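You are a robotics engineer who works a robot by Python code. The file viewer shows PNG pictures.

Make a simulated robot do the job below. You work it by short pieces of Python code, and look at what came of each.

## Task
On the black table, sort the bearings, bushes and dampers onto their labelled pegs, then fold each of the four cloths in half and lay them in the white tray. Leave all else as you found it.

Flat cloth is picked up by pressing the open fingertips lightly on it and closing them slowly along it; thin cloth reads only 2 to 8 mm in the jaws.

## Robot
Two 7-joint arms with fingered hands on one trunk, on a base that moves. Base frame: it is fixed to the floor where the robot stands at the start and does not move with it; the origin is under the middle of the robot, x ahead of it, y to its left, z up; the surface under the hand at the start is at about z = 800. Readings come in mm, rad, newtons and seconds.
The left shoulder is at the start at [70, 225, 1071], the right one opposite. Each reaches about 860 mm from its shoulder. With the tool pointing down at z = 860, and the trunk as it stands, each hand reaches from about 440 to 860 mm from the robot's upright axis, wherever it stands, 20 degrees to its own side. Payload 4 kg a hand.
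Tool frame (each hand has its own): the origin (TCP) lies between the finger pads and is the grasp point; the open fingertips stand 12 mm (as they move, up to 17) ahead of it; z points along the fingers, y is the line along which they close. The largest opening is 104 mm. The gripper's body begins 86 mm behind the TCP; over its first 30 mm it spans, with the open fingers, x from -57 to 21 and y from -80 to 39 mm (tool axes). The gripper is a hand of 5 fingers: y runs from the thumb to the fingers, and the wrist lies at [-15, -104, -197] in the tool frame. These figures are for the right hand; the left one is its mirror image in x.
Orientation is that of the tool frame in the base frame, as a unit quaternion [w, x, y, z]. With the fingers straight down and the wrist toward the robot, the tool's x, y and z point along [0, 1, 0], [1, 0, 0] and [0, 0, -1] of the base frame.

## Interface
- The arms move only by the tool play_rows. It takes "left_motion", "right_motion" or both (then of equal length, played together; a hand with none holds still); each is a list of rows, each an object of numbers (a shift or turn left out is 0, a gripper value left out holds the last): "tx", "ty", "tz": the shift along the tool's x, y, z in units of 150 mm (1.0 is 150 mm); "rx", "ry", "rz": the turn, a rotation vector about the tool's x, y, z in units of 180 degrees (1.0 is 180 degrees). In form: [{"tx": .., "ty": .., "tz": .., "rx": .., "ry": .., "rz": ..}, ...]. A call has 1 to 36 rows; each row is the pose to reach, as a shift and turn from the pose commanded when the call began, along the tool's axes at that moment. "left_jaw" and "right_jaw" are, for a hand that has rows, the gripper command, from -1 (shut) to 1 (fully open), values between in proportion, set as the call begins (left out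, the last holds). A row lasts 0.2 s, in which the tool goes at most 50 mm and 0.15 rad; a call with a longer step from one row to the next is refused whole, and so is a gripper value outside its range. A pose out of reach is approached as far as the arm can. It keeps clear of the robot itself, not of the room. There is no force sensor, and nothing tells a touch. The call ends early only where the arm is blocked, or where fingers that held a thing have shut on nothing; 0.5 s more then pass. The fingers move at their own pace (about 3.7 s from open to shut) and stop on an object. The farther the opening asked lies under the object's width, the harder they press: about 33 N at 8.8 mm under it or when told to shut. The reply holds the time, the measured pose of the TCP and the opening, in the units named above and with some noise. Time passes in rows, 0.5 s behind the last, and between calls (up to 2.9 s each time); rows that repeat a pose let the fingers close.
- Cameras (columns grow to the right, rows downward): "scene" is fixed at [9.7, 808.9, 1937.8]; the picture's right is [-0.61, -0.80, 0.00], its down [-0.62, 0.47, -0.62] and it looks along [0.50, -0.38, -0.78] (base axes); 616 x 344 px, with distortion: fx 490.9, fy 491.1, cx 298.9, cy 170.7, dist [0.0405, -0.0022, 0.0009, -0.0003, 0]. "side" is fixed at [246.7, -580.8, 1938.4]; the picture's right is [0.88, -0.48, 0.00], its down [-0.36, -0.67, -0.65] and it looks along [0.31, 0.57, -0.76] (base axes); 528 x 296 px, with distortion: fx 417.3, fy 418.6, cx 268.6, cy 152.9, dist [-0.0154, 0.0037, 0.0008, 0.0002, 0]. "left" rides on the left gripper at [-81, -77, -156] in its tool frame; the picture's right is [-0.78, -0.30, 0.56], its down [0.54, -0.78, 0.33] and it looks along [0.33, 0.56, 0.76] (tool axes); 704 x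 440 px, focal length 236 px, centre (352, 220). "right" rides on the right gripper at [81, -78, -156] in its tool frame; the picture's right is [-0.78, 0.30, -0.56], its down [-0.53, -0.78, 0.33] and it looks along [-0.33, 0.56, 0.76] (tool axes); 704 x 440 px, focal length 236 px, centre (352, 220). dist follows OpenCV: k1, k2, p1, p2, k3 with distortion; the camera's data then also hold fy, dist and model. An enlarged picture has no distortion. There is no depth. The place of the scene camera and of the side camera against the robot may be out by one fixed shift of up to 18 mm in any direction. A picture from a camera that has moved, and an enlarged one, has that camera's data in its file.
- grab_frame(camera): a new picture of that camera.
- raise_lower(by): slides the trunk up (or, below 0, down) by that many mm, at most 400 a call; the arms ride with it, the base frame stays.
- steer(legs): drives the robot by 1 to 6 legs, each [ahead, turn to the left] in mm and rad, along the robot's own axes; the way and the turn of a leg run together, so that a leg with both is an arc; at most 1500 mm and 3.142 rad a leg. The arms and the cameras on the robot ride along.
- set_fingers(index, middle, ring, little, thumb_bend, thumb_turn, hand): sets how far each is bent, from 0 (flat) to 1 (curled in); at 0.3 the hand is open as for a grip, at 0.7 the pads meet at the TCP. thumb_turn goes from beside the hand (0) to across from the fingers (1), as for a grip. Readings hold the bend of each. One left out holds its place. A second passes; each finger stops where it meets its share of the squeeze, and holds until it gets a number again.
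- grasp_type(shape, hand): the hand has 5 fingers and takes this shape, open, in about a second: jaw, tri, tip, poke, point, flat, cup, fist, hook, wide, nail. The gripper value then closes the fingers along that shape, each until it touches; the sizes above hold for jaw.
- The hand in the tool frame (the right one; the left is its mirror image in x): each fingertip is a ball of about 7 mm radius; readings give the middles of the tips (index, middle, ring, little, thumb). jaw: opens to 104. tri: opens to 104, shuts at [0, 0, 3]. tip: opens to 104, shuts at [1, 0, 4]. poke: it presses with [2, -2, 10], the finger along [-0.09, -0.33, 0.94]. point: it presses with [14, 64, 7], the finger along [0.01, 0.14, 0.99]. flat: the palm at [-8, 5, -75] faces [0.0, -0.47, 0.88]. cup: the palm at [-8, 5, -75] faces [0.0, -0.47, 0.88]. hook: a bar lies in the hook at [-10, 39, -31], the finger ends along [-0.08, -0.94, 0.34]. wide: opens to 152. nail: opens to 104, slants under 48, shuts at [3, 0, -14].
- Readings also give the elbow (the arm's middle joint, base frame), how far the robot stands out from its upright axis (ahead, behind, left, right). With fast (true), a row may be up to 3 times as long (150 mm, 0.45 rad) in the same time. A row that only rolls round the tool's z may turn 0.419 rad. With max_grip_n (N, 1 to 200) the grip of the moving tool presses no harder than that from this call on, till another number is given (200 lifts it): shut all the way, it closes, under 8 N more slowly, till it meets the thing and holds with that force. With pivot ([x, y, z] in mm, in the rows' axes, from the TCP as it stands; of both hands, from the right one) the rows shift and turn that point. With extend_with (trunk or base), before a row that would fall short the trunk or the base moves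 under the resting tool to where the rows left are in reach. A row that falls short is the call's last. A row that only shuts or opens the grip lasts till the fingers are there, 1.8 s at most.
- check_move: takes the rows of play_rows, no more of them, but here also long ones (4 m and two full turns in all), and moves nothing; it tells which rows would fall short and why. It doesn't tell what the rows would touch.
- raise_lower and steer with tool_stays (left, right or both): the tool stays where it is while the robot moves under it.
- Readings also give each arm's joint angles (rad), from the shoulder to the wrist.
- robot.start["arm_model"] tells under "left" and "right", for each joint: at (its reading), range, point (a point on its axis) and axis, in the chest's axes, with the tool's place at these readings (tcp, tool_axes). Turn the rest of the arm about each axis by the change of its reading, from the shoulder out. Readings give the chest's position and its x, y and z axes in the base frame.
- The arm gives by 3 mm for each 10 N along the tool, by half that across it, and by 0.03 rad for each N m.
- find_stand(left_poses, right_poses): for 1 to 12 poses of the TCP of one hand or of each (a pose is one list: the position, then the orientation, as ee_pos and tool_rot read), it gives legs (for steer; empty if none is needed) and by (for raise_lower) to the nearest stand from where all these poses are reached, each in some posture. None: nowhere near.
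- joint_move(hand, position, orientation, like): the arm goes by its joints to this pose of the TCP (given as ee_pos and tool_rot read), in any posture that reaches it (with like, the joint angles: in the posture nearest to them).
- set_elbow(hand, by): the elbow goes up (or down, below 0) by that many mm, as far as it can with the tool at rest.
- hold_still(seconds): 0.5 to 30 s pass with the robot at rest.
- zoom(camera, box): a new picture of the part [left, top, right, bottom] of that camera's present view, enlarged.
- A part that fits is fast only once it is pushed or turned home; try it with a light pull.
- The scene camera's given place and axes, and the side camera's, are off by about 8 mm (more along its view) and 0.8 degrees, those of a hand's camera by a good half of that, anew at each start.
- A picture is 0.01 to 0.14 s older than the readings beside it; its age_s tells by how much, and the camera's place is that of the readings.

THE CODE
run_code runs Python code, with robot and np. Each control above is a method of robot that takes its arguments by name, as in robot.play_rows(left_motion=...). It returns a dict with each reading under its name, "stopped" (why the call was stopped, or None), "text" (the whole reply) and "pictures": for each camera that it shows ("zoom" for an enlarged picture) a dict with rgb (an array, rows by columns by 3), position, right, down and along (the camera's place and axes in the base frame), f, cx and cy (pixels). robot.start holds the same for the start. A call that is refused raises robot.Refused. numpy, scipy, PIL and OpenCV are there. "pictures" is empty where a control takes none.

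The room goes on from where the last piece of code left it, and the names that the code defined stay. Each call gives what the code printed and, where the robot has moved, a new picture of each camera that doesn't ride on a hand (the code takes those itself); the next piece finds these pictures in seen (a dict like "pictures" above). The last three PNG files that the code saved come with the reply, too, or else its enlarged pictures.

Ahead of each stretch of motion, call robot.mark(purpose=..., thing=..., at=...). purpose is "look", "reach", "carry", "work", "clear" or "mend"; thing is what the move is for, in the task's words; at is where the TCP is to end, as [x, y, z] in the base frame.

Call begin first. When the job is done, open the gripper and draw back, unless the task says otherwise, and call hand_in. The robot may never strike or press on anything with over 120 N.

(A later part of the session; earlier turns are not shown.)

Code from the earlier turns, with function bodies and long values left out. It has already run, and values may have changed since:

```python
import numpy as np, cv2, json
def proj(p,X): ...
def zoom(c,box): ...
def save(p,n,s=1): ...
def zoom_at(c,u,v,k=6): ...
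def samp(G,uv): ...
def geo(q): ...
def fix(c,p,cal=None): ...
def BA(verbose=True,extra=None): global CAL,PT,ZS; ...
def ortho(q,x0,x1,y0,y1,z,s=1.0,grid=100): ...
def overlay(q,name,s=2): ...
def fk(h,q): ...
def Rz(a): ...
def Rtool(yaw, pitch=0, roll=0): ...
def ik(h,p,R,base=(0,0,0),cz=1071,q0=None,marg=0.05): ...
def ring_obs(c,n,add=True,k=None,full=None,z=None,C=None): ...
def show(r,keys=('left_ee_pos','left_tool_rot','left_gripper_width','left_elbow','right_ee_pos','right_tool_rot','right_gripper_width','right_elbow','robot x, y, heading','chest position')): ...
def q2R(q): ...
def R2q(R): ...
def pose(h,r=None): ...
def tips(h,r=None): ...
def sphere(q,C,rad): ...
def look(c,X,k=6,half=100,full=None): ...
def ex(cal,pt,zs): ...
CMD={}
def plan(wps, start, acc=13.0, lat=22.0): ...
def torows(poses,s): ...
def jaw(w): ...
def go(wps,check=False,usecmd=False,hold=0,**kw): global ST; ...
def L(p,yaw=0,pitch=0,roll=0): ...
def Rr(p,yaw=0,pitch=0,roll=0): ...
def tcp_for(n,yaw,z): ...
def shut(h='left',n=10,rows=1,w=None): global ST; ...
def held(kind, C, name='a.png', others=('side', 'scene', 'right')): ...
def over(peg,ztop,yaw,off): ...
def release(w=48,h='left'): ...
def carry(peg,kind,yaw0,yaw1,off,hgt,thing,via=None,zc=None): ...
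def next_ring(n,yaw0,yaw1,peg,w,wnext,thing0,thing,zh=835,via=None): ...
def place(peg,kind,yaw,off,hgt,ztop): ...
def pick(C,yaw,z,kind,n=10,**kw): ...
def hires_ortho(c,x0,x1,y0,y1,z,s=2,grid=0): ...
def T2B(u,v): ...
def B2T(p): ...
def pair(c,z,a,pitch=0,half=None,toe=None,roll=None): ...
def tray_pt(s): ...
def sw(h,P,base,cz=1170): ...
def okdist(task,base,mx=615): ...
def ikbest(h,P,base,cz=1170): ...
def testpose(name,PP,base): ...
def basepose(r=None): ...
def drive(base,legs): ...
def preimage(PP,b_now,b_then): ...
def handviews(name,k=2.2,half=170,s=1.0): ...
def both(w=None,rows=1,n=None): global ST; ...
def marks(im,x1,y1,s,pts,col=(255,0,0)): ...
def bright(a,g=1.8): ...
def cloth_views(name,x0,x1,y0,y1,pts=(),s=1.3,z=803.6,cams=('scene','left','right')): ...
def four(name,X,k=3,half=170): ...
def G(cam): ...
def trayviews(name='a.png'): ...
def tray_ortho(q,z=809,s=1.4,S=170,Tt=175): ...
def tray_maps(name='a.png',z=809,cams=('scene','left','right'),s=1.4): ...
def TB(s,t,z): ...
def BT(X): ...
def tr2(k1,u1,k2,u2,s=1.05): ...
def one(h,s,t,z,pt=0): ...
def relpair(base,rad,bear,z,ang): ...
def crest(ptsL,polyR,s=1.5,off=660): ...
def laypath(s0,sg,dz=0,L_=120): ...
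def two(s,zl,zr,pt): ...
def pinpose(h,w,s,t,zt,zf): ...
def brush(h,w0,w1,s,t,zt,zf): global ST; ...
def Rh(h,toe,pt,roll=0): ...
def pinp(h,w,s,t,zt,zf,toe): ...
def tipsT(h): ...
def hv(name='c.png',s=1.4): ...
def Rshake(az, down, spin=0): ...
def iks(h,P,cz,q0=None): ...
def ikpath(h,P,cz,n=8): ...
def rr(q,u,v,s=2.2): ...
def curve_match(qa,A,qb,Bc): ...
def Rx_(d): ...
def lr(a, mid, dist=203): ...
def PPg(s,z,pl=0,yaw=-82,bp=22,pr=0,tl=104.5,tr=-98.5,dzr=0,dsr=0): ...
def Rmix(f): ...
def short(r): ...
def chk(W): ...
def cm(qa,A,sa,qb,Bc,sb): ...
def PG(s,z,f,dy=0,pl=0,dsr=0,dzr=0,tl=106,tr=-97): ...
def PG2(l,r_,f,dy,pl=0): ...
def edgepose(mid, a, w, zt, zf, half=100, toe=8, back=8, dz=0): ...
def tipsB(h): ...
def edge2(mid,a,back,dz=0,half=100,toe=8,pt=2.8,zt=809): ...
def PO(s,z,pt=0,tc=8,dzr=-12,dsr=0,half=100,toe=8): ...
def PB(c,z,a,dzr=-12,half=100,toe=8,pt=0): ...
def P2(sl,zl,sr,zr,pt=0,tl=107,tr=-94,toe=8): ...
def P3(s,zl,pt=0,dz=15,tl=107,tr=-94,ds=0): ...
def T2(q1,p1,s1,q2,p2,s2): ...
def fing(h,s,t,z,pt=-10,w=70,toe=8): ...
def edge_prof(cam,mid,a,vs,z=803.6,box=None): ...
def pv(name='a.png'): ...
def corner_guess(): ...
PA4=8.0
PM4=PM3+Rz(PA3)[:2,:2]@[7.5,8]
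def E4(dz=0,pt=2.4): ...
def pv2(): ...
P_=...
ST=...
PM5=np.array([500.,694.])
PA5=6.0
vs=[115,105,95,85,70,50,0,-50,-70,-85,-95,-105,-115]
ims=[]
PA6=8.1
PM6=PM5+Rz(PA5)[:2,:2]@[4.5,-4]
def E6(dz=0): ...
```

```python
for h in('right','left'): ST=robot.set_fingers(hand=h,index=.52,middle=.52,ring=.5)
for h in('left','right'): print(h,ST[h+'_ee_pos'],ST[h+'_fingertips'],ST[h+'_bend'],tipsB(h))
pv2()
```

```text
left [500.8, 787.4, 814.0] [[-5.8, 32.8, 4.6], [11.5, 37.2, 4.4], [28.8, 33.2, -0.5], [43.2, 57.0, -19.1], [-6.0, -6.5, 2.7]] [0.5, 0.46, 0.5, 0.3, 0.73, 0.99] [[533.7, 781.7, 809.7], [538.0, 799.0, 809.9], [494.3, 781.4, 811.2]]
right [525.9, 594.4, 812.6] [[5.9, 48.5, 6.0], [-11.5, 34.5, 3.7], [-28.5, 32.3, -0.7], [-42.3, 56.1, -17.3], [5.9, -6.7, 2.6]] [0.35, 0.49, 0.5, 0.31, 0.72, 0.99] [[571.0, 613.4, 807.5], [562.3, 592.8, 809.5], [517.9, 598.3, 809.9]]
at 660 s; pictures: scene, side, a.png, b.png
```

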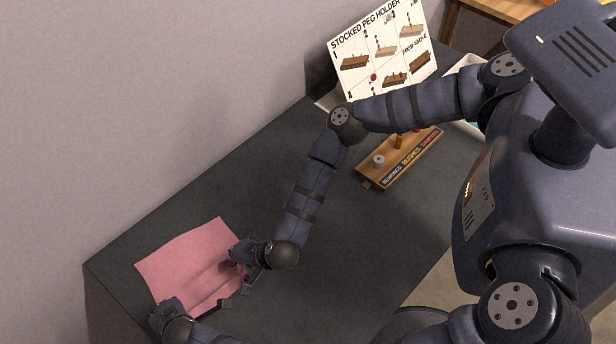

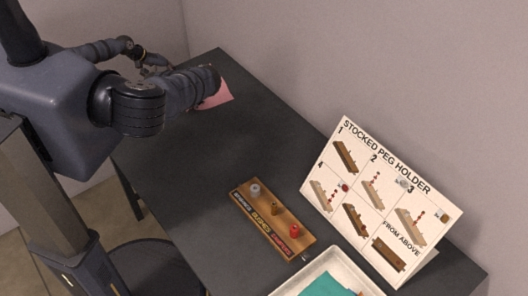

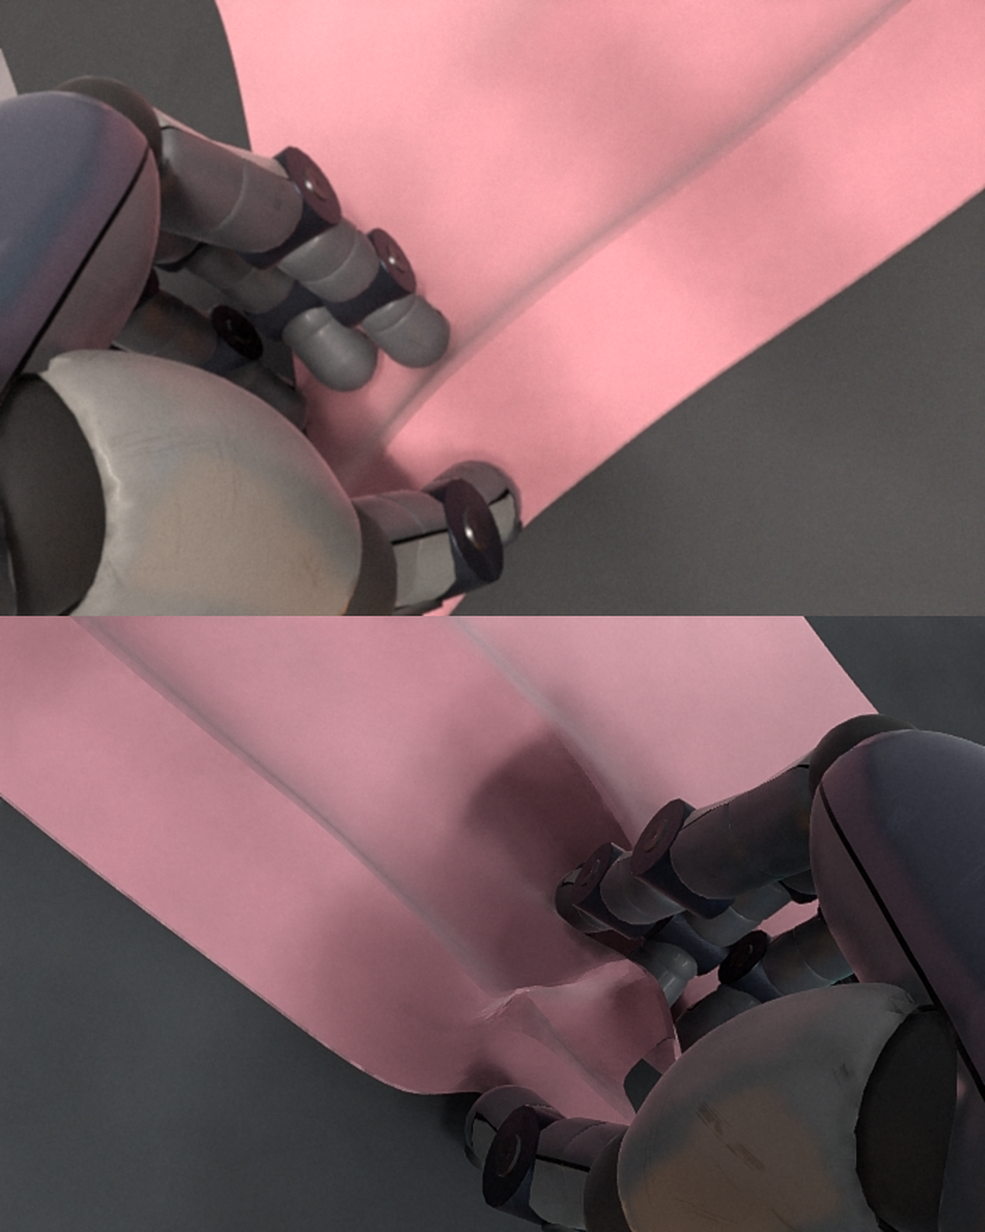

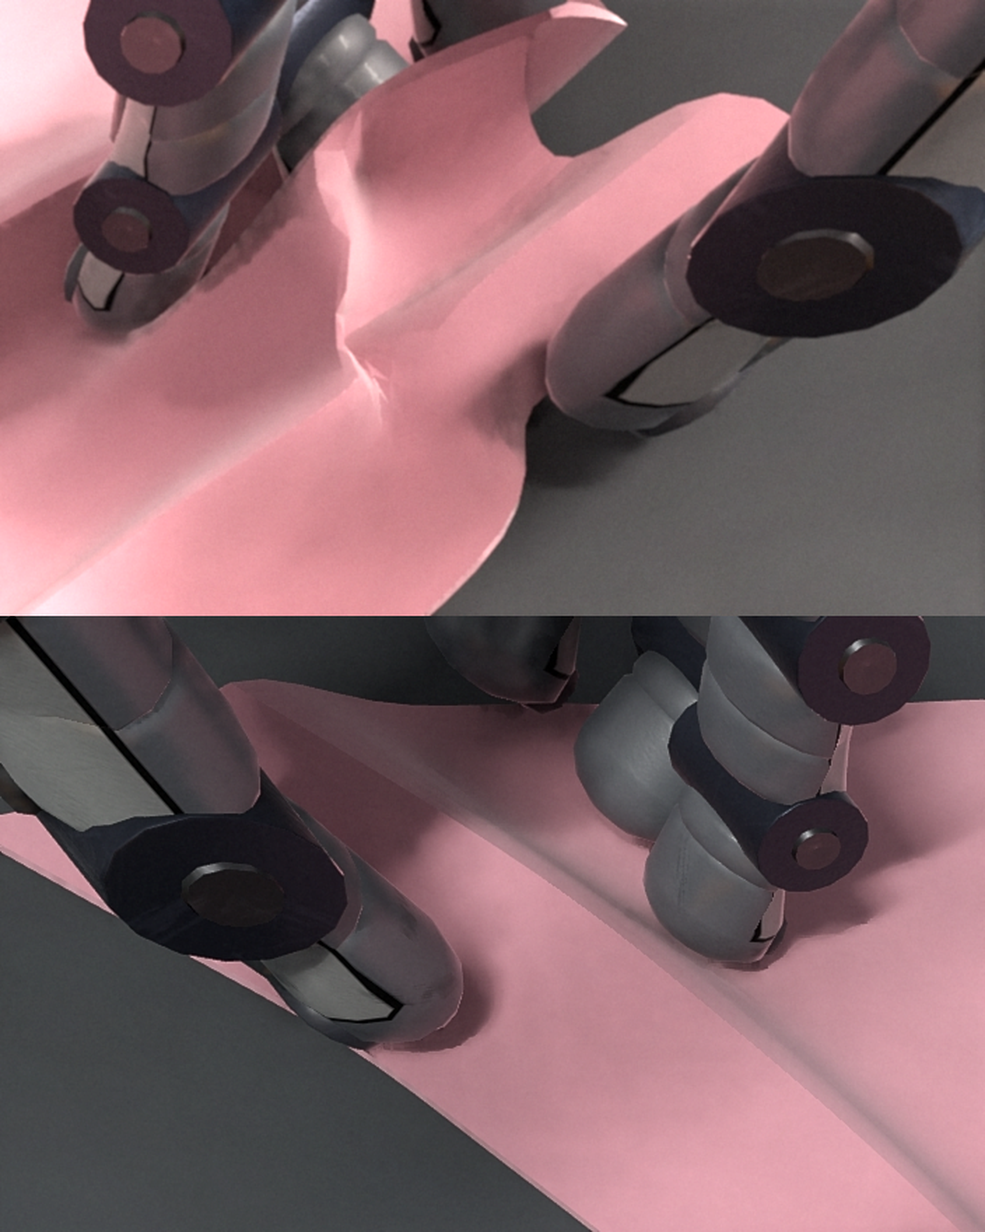

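```python
R_=G('right'); ur=proj(R_,pose('left')[0]+[10,10,-5])[0]
qb=fix('right',zoom_at('right',*ur,4)); save(bright(qb['rgb'],1.5),'a.png',2)
qs=fix('scene',zoom('scene',[130,230,260,335])); save(bright(qs['rgb'],1.2),'b.png',2)
qa=fix('left',zoom('left',[310,170,430,280])); save(qa['rgb'],'c.png',2)
```

```text
at 660 s; pictures: a.png, b.png, c.png
```

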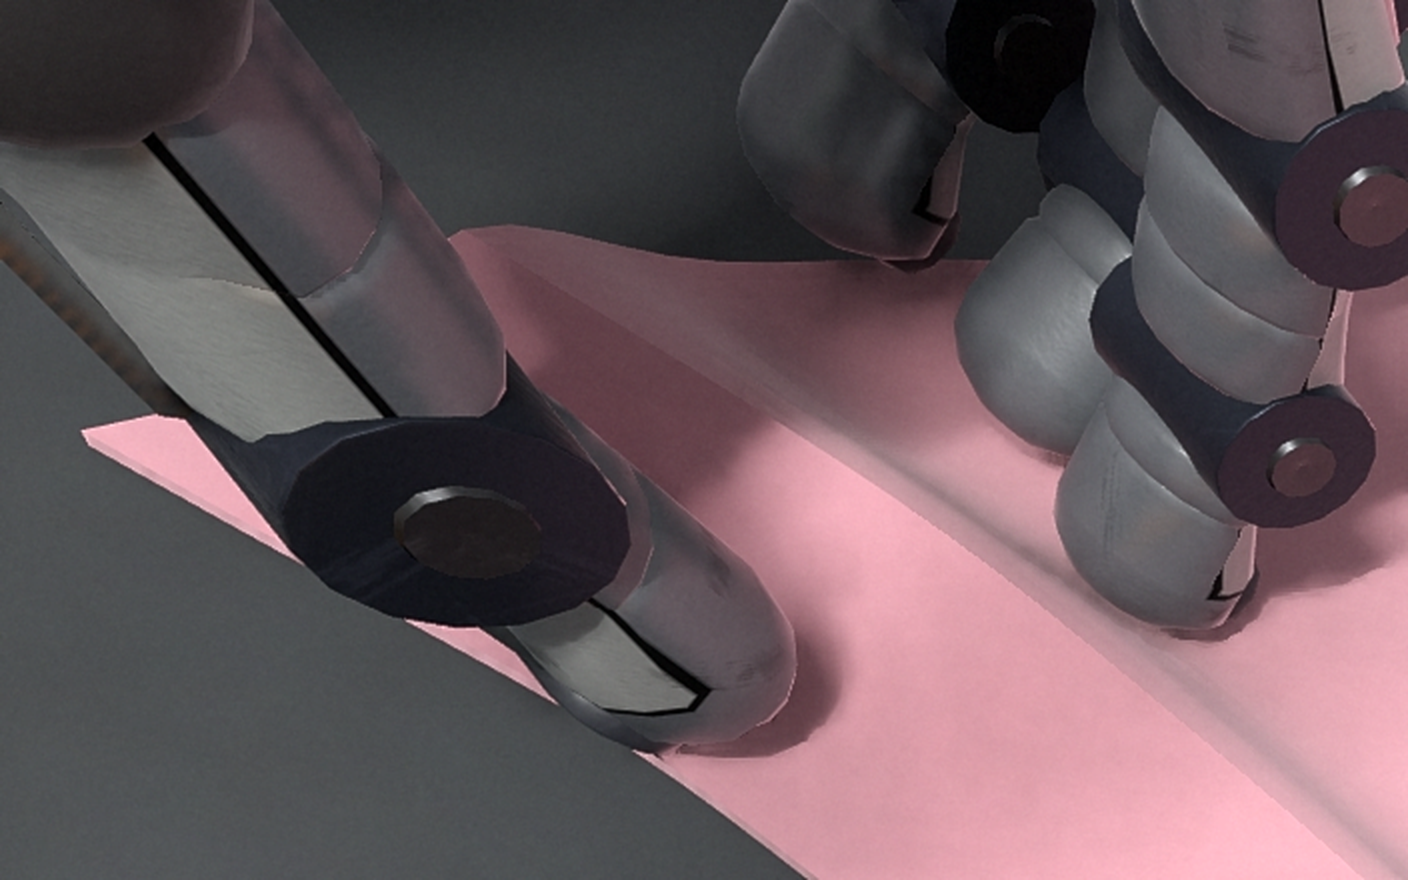

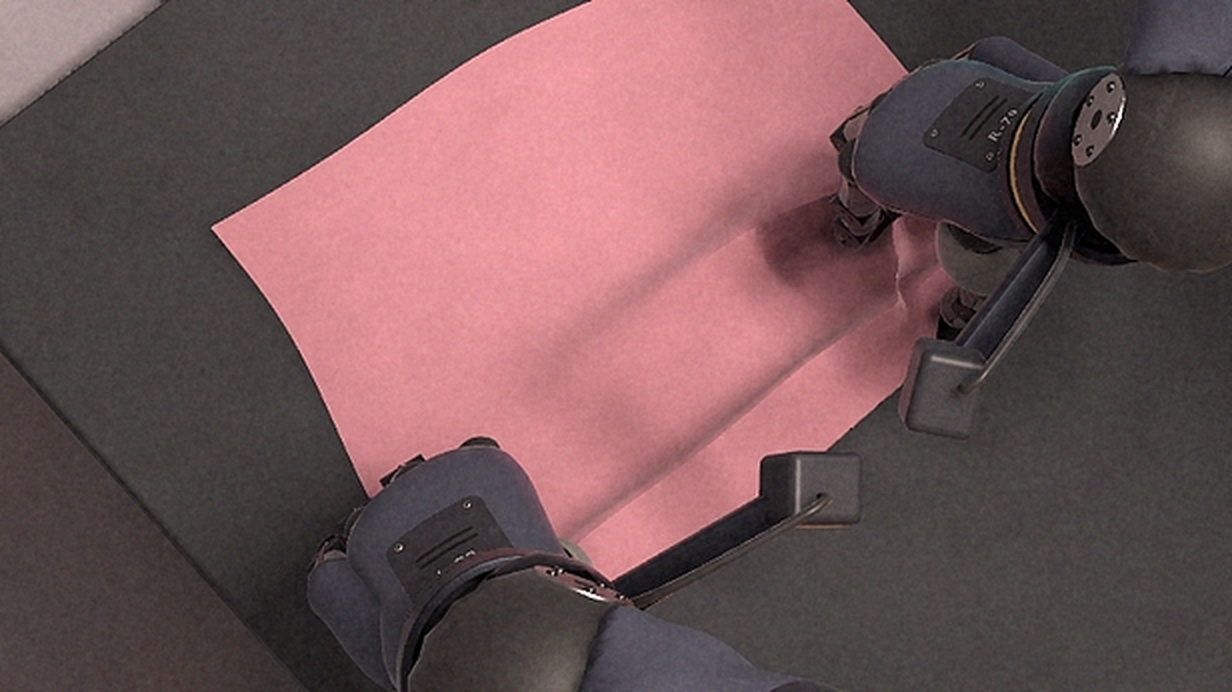

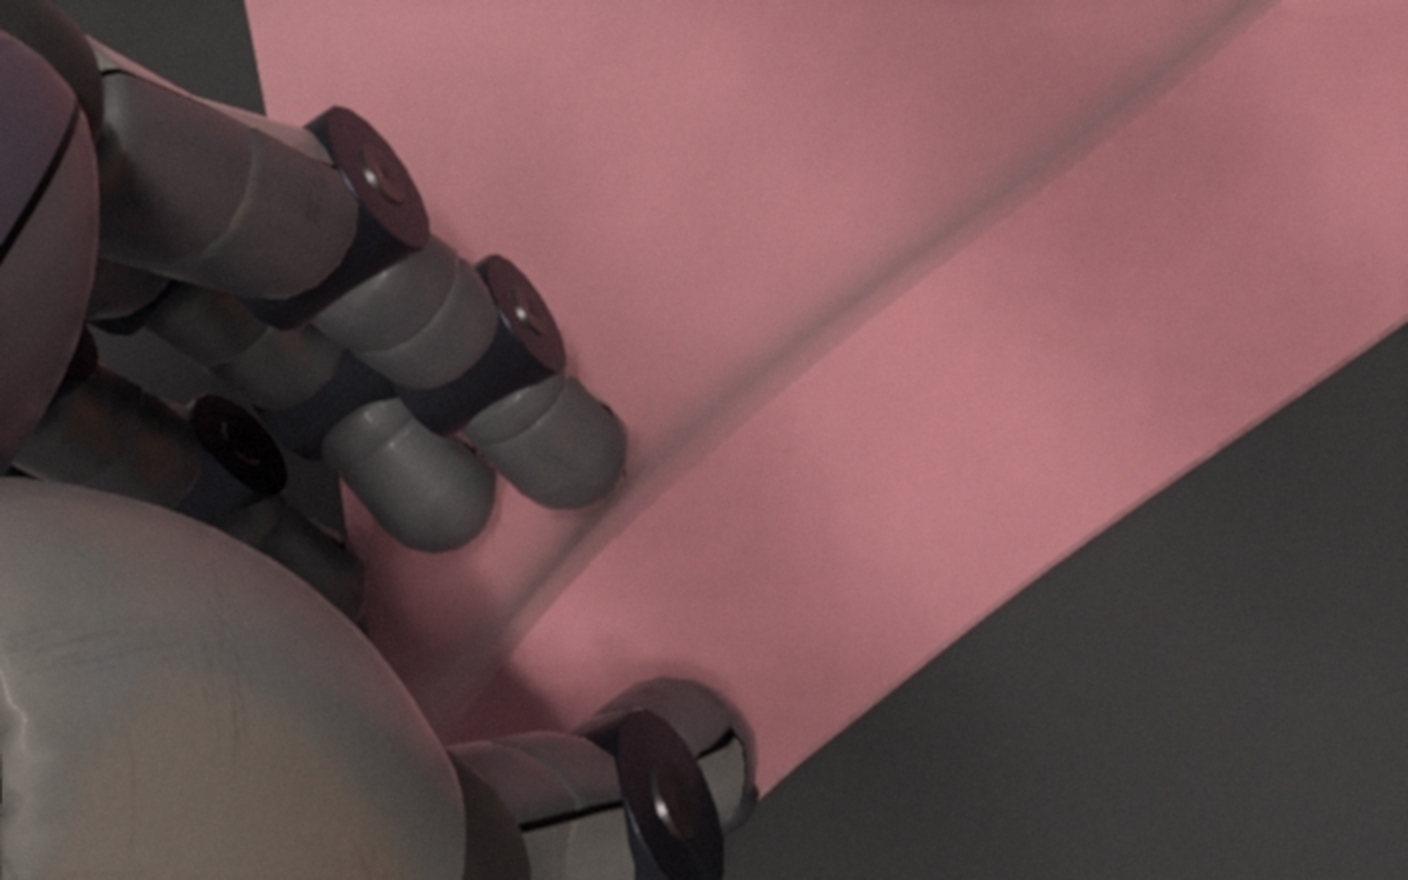

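```python
for h in('right','left'): ST=robot.set_fingers(hand=h,index=.62,middle=.60,ring=.55)
for h in('left','right'): print(h,ST[h+'_ee_pos'],ST[h+'_fingertips'],ST[h+'_bend'],tipsB(h))
pv2()
```

```text
left [501.1, 787.3, 814.1] [[-6.3, 17.7, 4.1], [11.0, 26.2, 5.1], [27.4, 27.4, 0.1], [43.2, 57.0, -19.1], [-6.0, -7.2, 2.5]] [0.61, 0.55, 0.55, 0.3, 0.72, 0.99] [[518.8, 781.1, 810.1], [527.3, 798.4, 809.2], [493.9, 781.3, 811.5]]
right [528.2, 594.8, 813.7] [[6.3, 41.1, 7.1], [-11.0, 21.6, 3.8], [-27.1, 28.4, 0.3], [-42.3, 56.1, -17.3], [5.7, -6.2, 3.1]] [0.4, 0.58, 0.55, 0.31, 0.72, 0.99] [[566.2, 612.1, 807.5], [552.0, 590.1, 810.3], [520.7, 598.6, 810.5]]
at 662 s; pictures: scene, side, a.png, b.png
```

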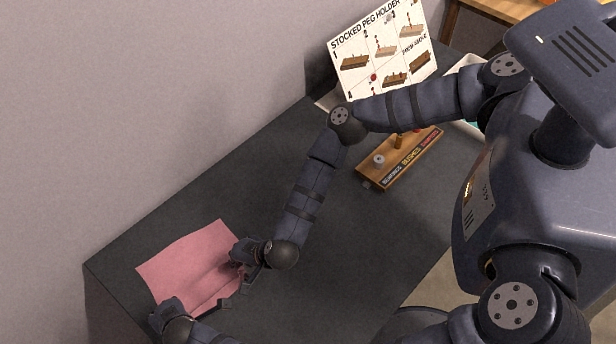

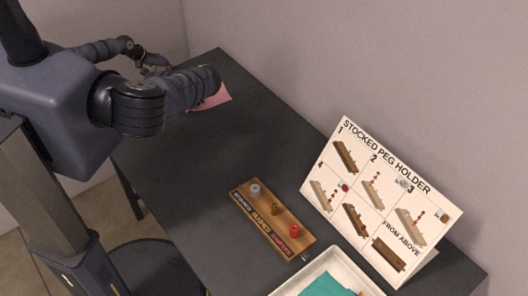

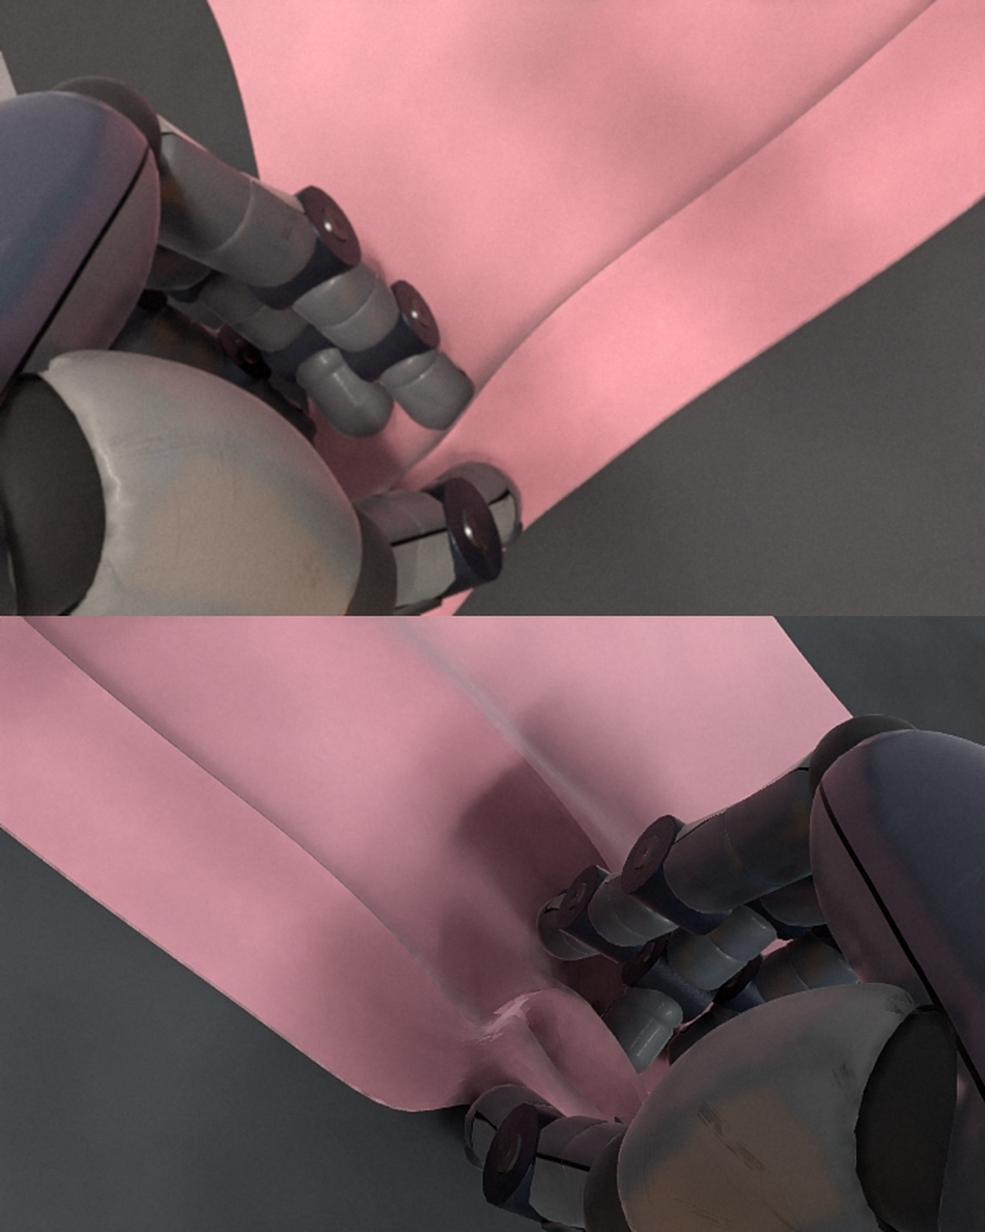

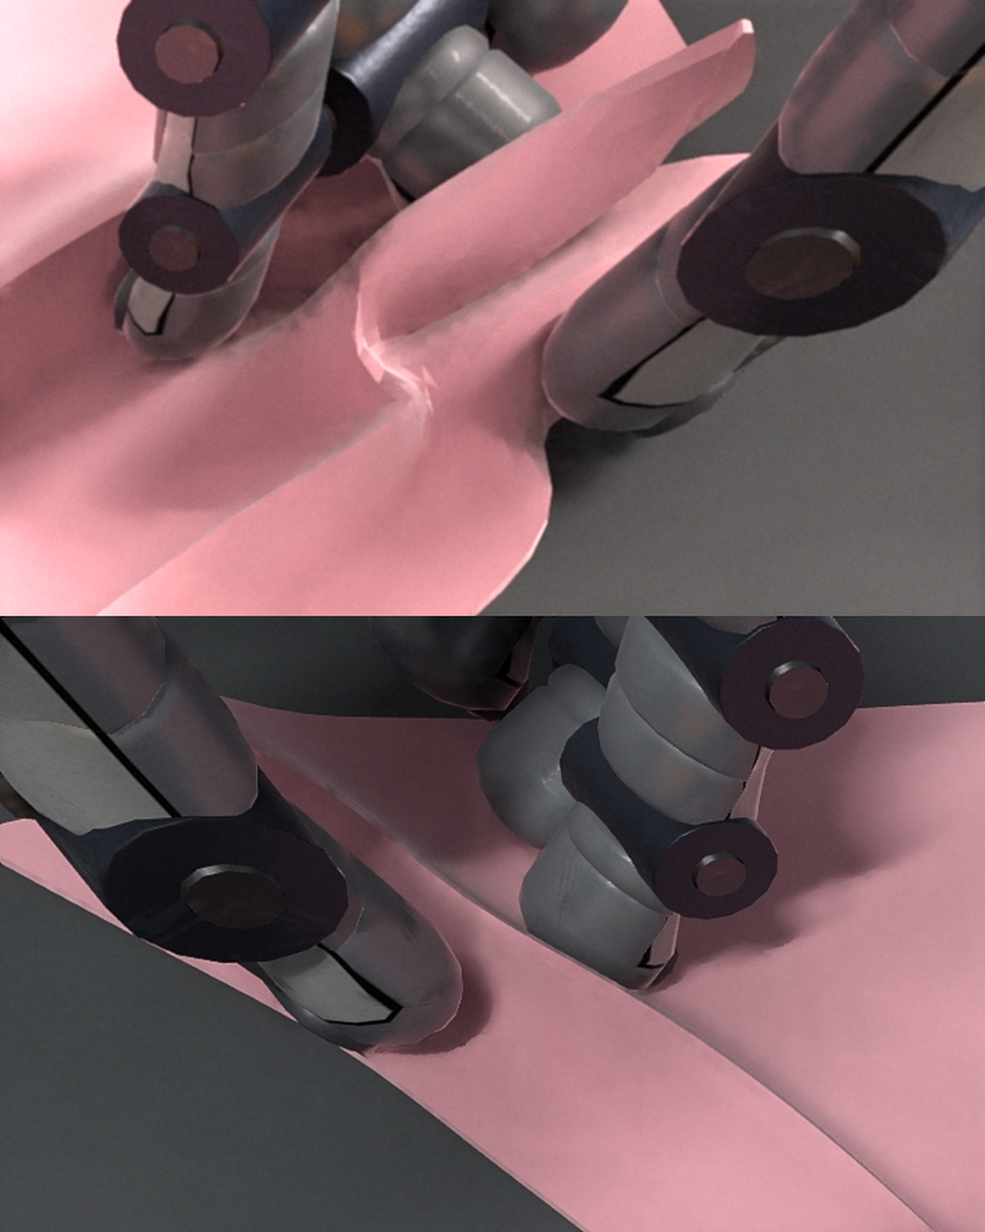

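```python
ST=robot.set_fingers(hand='left',index=.78,middle=.65,thumb_bend=.75)
for h in('left',): print(h,ST[h+'_ee_pos'],ST[h+'_fingertips'],ST[h+'_bend'],tipsB(h),ST[h+'_gripper_width'])
pv2()
```

```text
left [501.0, 786.8, 813.9] [[-4.6, 7.1, 0.9], [10.7, 18.6, 4.4], [27.4, 27.4, 0.1], [43.2, 57.0, -19.1], [-7.2, -7.3, 1.9]] [0.71, 0.61, 0.55, 0.3, 0.69, 0.99] [[508.1, 782.2, 813.0], [519.6, 797.6, 809.6], [493.7, 779.6, 812.0]] 0.0
at 663 s; pictures: scene, side, a.png, b.png
```

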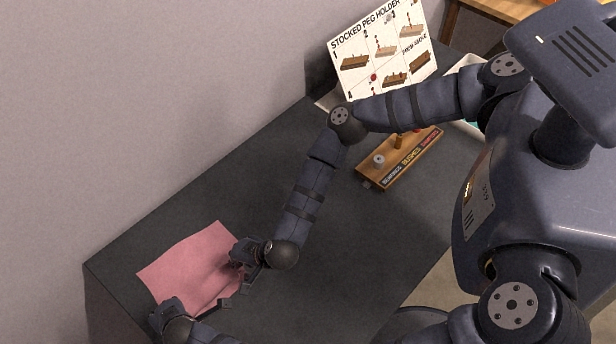

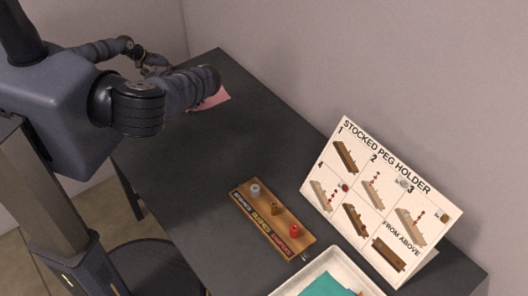

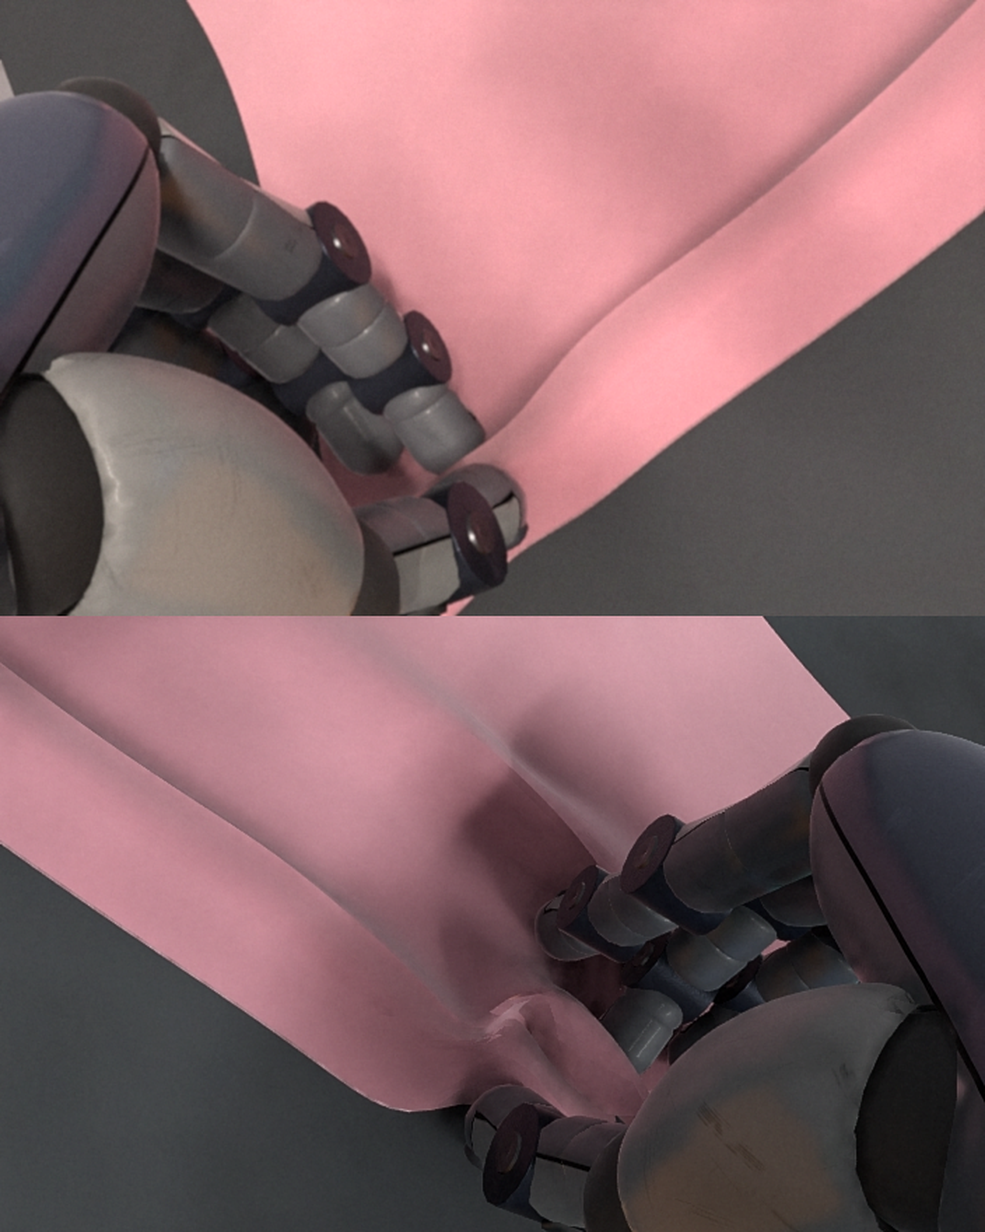

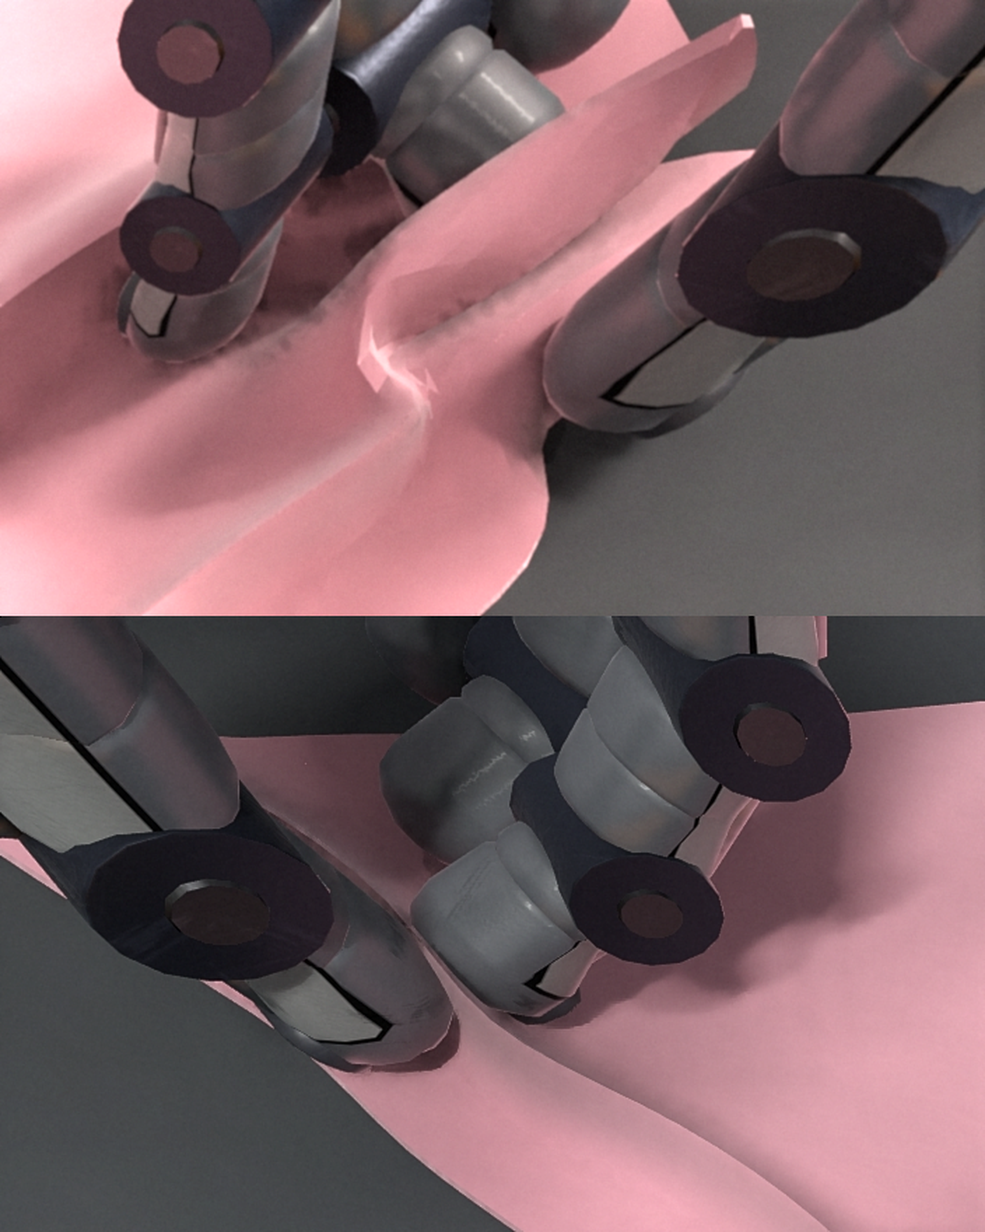

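```python
P_={'right':edge2(PM6,PA6,-8,pt=2.0,zt=810.5,half=98)['right']}
r=go([(P_,3,0)],usecmd=True); print(tipsB('right'),ST['right_bend'])
ST=robot.set_fingers(hand='right',index=.78,middle=.64,thumb_bend=.75)
for h in('left','right'): print(h,ST[h+'_ee_pos'],ST[h+'_fingertips'],ST[h+'_bend'],tipsB(h),ST[h+'_gripper_width'])
pv2()
```

```text
right 4 rows t 664.1 at [528.6 594.9 813.8] err [2.  0.3 3.3] rot [ 0.53 -0.2  -0.47] w 27.9 elbow [522.0, 302.0, 1164.0]
[[562.0, 611.8, 806.8], [551.0, 590.2, 810.5], [521.2, 598.8, 810.5]] [0.43, 0.6, 0.55, 0.31, 0.72, 0.99]
left [499.7, 786.2, 813.6] [[-4.6, 3.9, -2.2], [10.7, 14.8, 4.3], [27.4, 27.4, 0.1], [43.2, 57.0, -19.1], [-6.0, -9.2, 2.6]] [0.73, 0.64, 0.55, 0.3, 0.69, 0.99] [[503.6, 781.6, 815.8], [514.5, 796.9, 809.3], [490.5, 780.2, 811.0]] 0.0
right [528.5, 594.4, 814.2] [[8.3, 18.0, 7.2], [-11.2, 14.8, 3.0], [-27.1, 28.4, 0.3], [-42.3, 56.1, -17.3], [7.4, 0.1, -0.2]] [0.55, 0.63, 0.55, 0.31, 0.75, 0.99] [[543.9, 607.3, 807.7], [545.9, 587.6, 811.8], [526.6, 601.6, 814.4]] 4.7
at 666 s; pictures: scene, side, a.png, b.png
```

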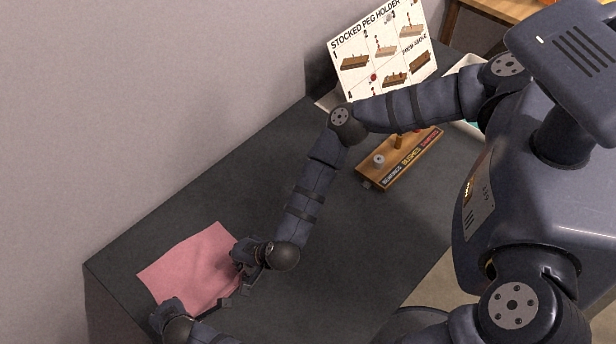

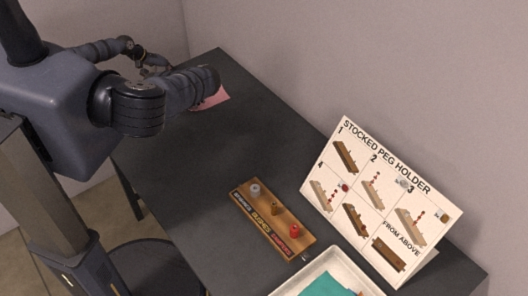

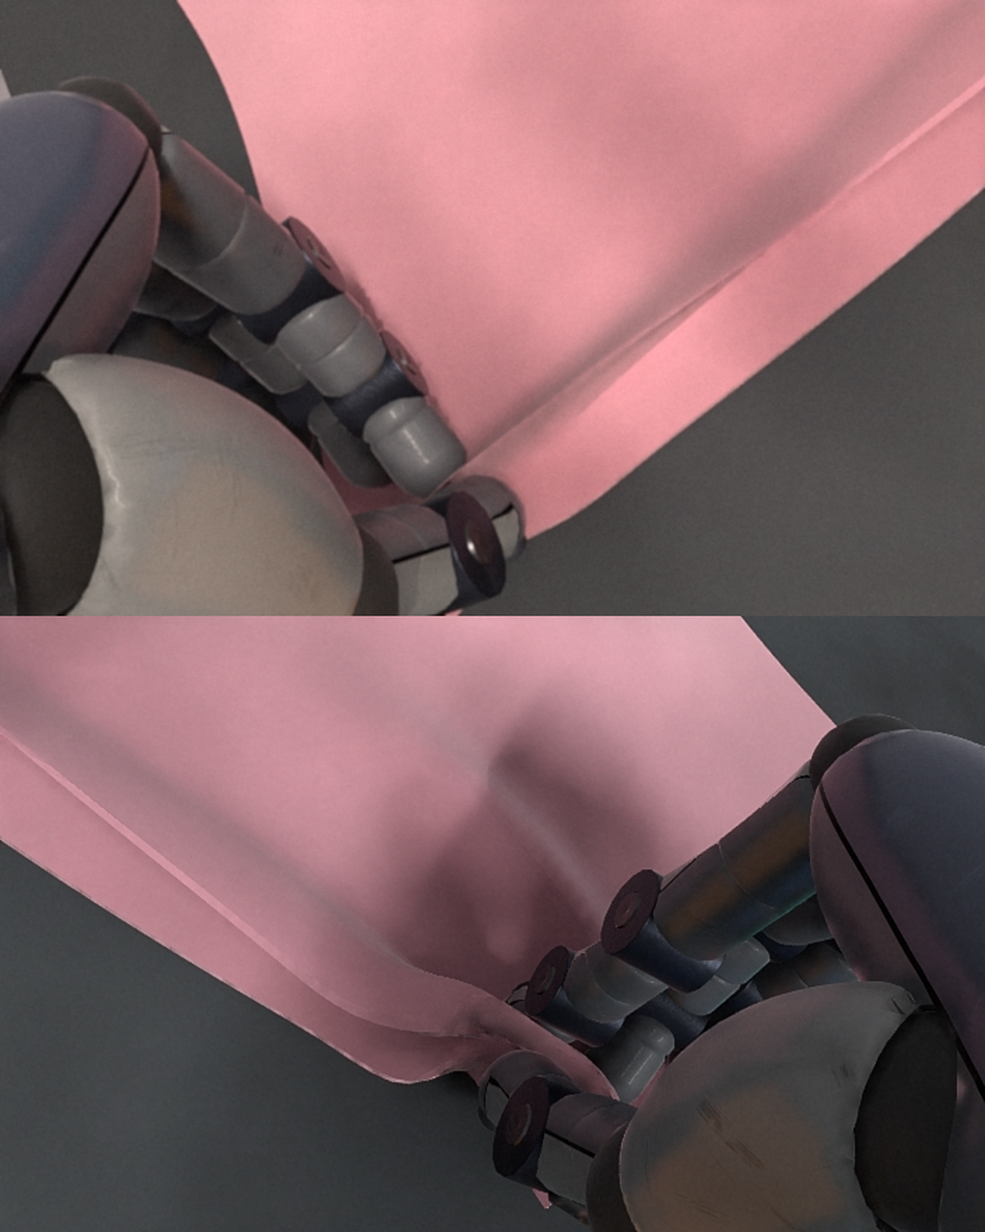

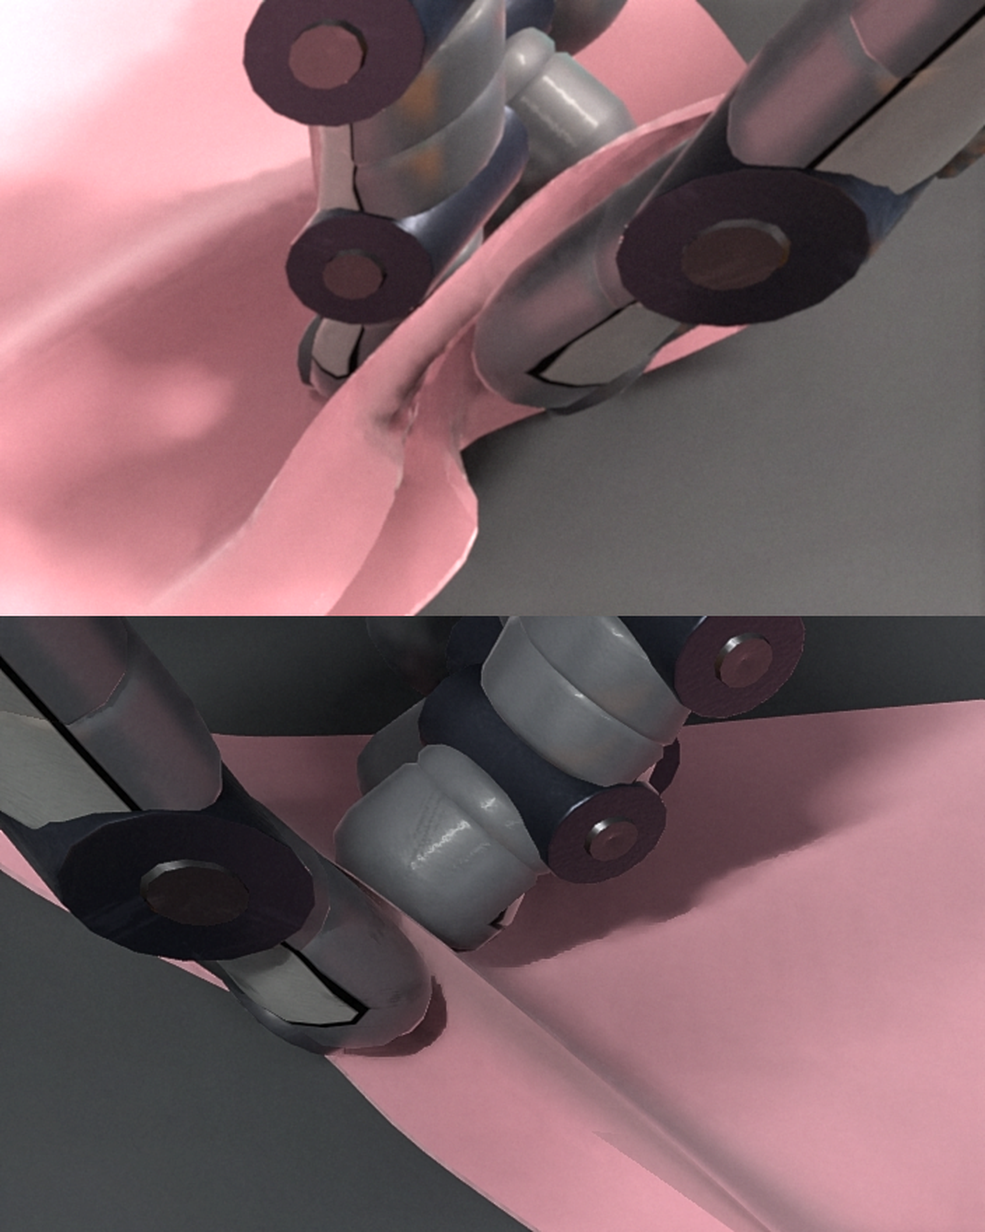

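```python
robot.mark(purpose='carry',thing='pink cloth',at=(CMD['left'][0]+[0,0,36]).tolist())
P_={h:(np.r_[pose(h)[0][:2],845.],CMD[h][1]) for h in('left','right')}
r=go([(P_,6,0)],usecmd=True)
for h in('left','right'): print(h,ST[h+'_ee_pos'],ST[h+'_fingertips'],ST[h+'_bend'],tipsB(h),ST[h+'_gripper_width'])
pv2(); hv('c.png')
```

```text
left 7 rows t 667.4 at [500.1 786.3 844.7] err [ 0.4  0.1 -0.3] rot [ 0.11 -0.14  0.06] w 0.0 elbow [120.0, 683.0, 1120.0]
right 7 rows t 667.4 at [527.9 594.4 845. ] err [-0.6  0.   0. ] rot [ 0.04  0.31 -0.41] w 1.6 elbow [537.0, 297.0, 1180.0]
left [500.1, 786.3, 844.7] [[-3.1, 1.9, -2.1], [11.2, 14.6, 4.4], [27.4, 27.4, 0.1], [43.2, 57.0, -19.1], [-5.5, -10.5, 2.7]] [0.73, 0.65, 0.55, 0.3, 0.68, 0.99] [[502.0, 783.2, 846.8], [514.6, 797.5, 840.1], [489.6, 780.8, 842.1]] 0.0
right [527.9, 594.4, 845.0] [[6.1, 14.2, 6.7], [-11.2, 14.8, 3.0], [-27.1, 28.4, 0.3], [-42.3, 56.1, -17.3], [6.7, -1.7, 1.2]] [0.61, 0.64, 0.55, 0.31, 0.73, 0.99] [[540.1, 604.1, 838.7], [545.3, 587.6, 842.5], [524.5, 600.4, 843.7]] 1.6
at 668 s; pictures: scene, side, a.png, b.png, c.png
```

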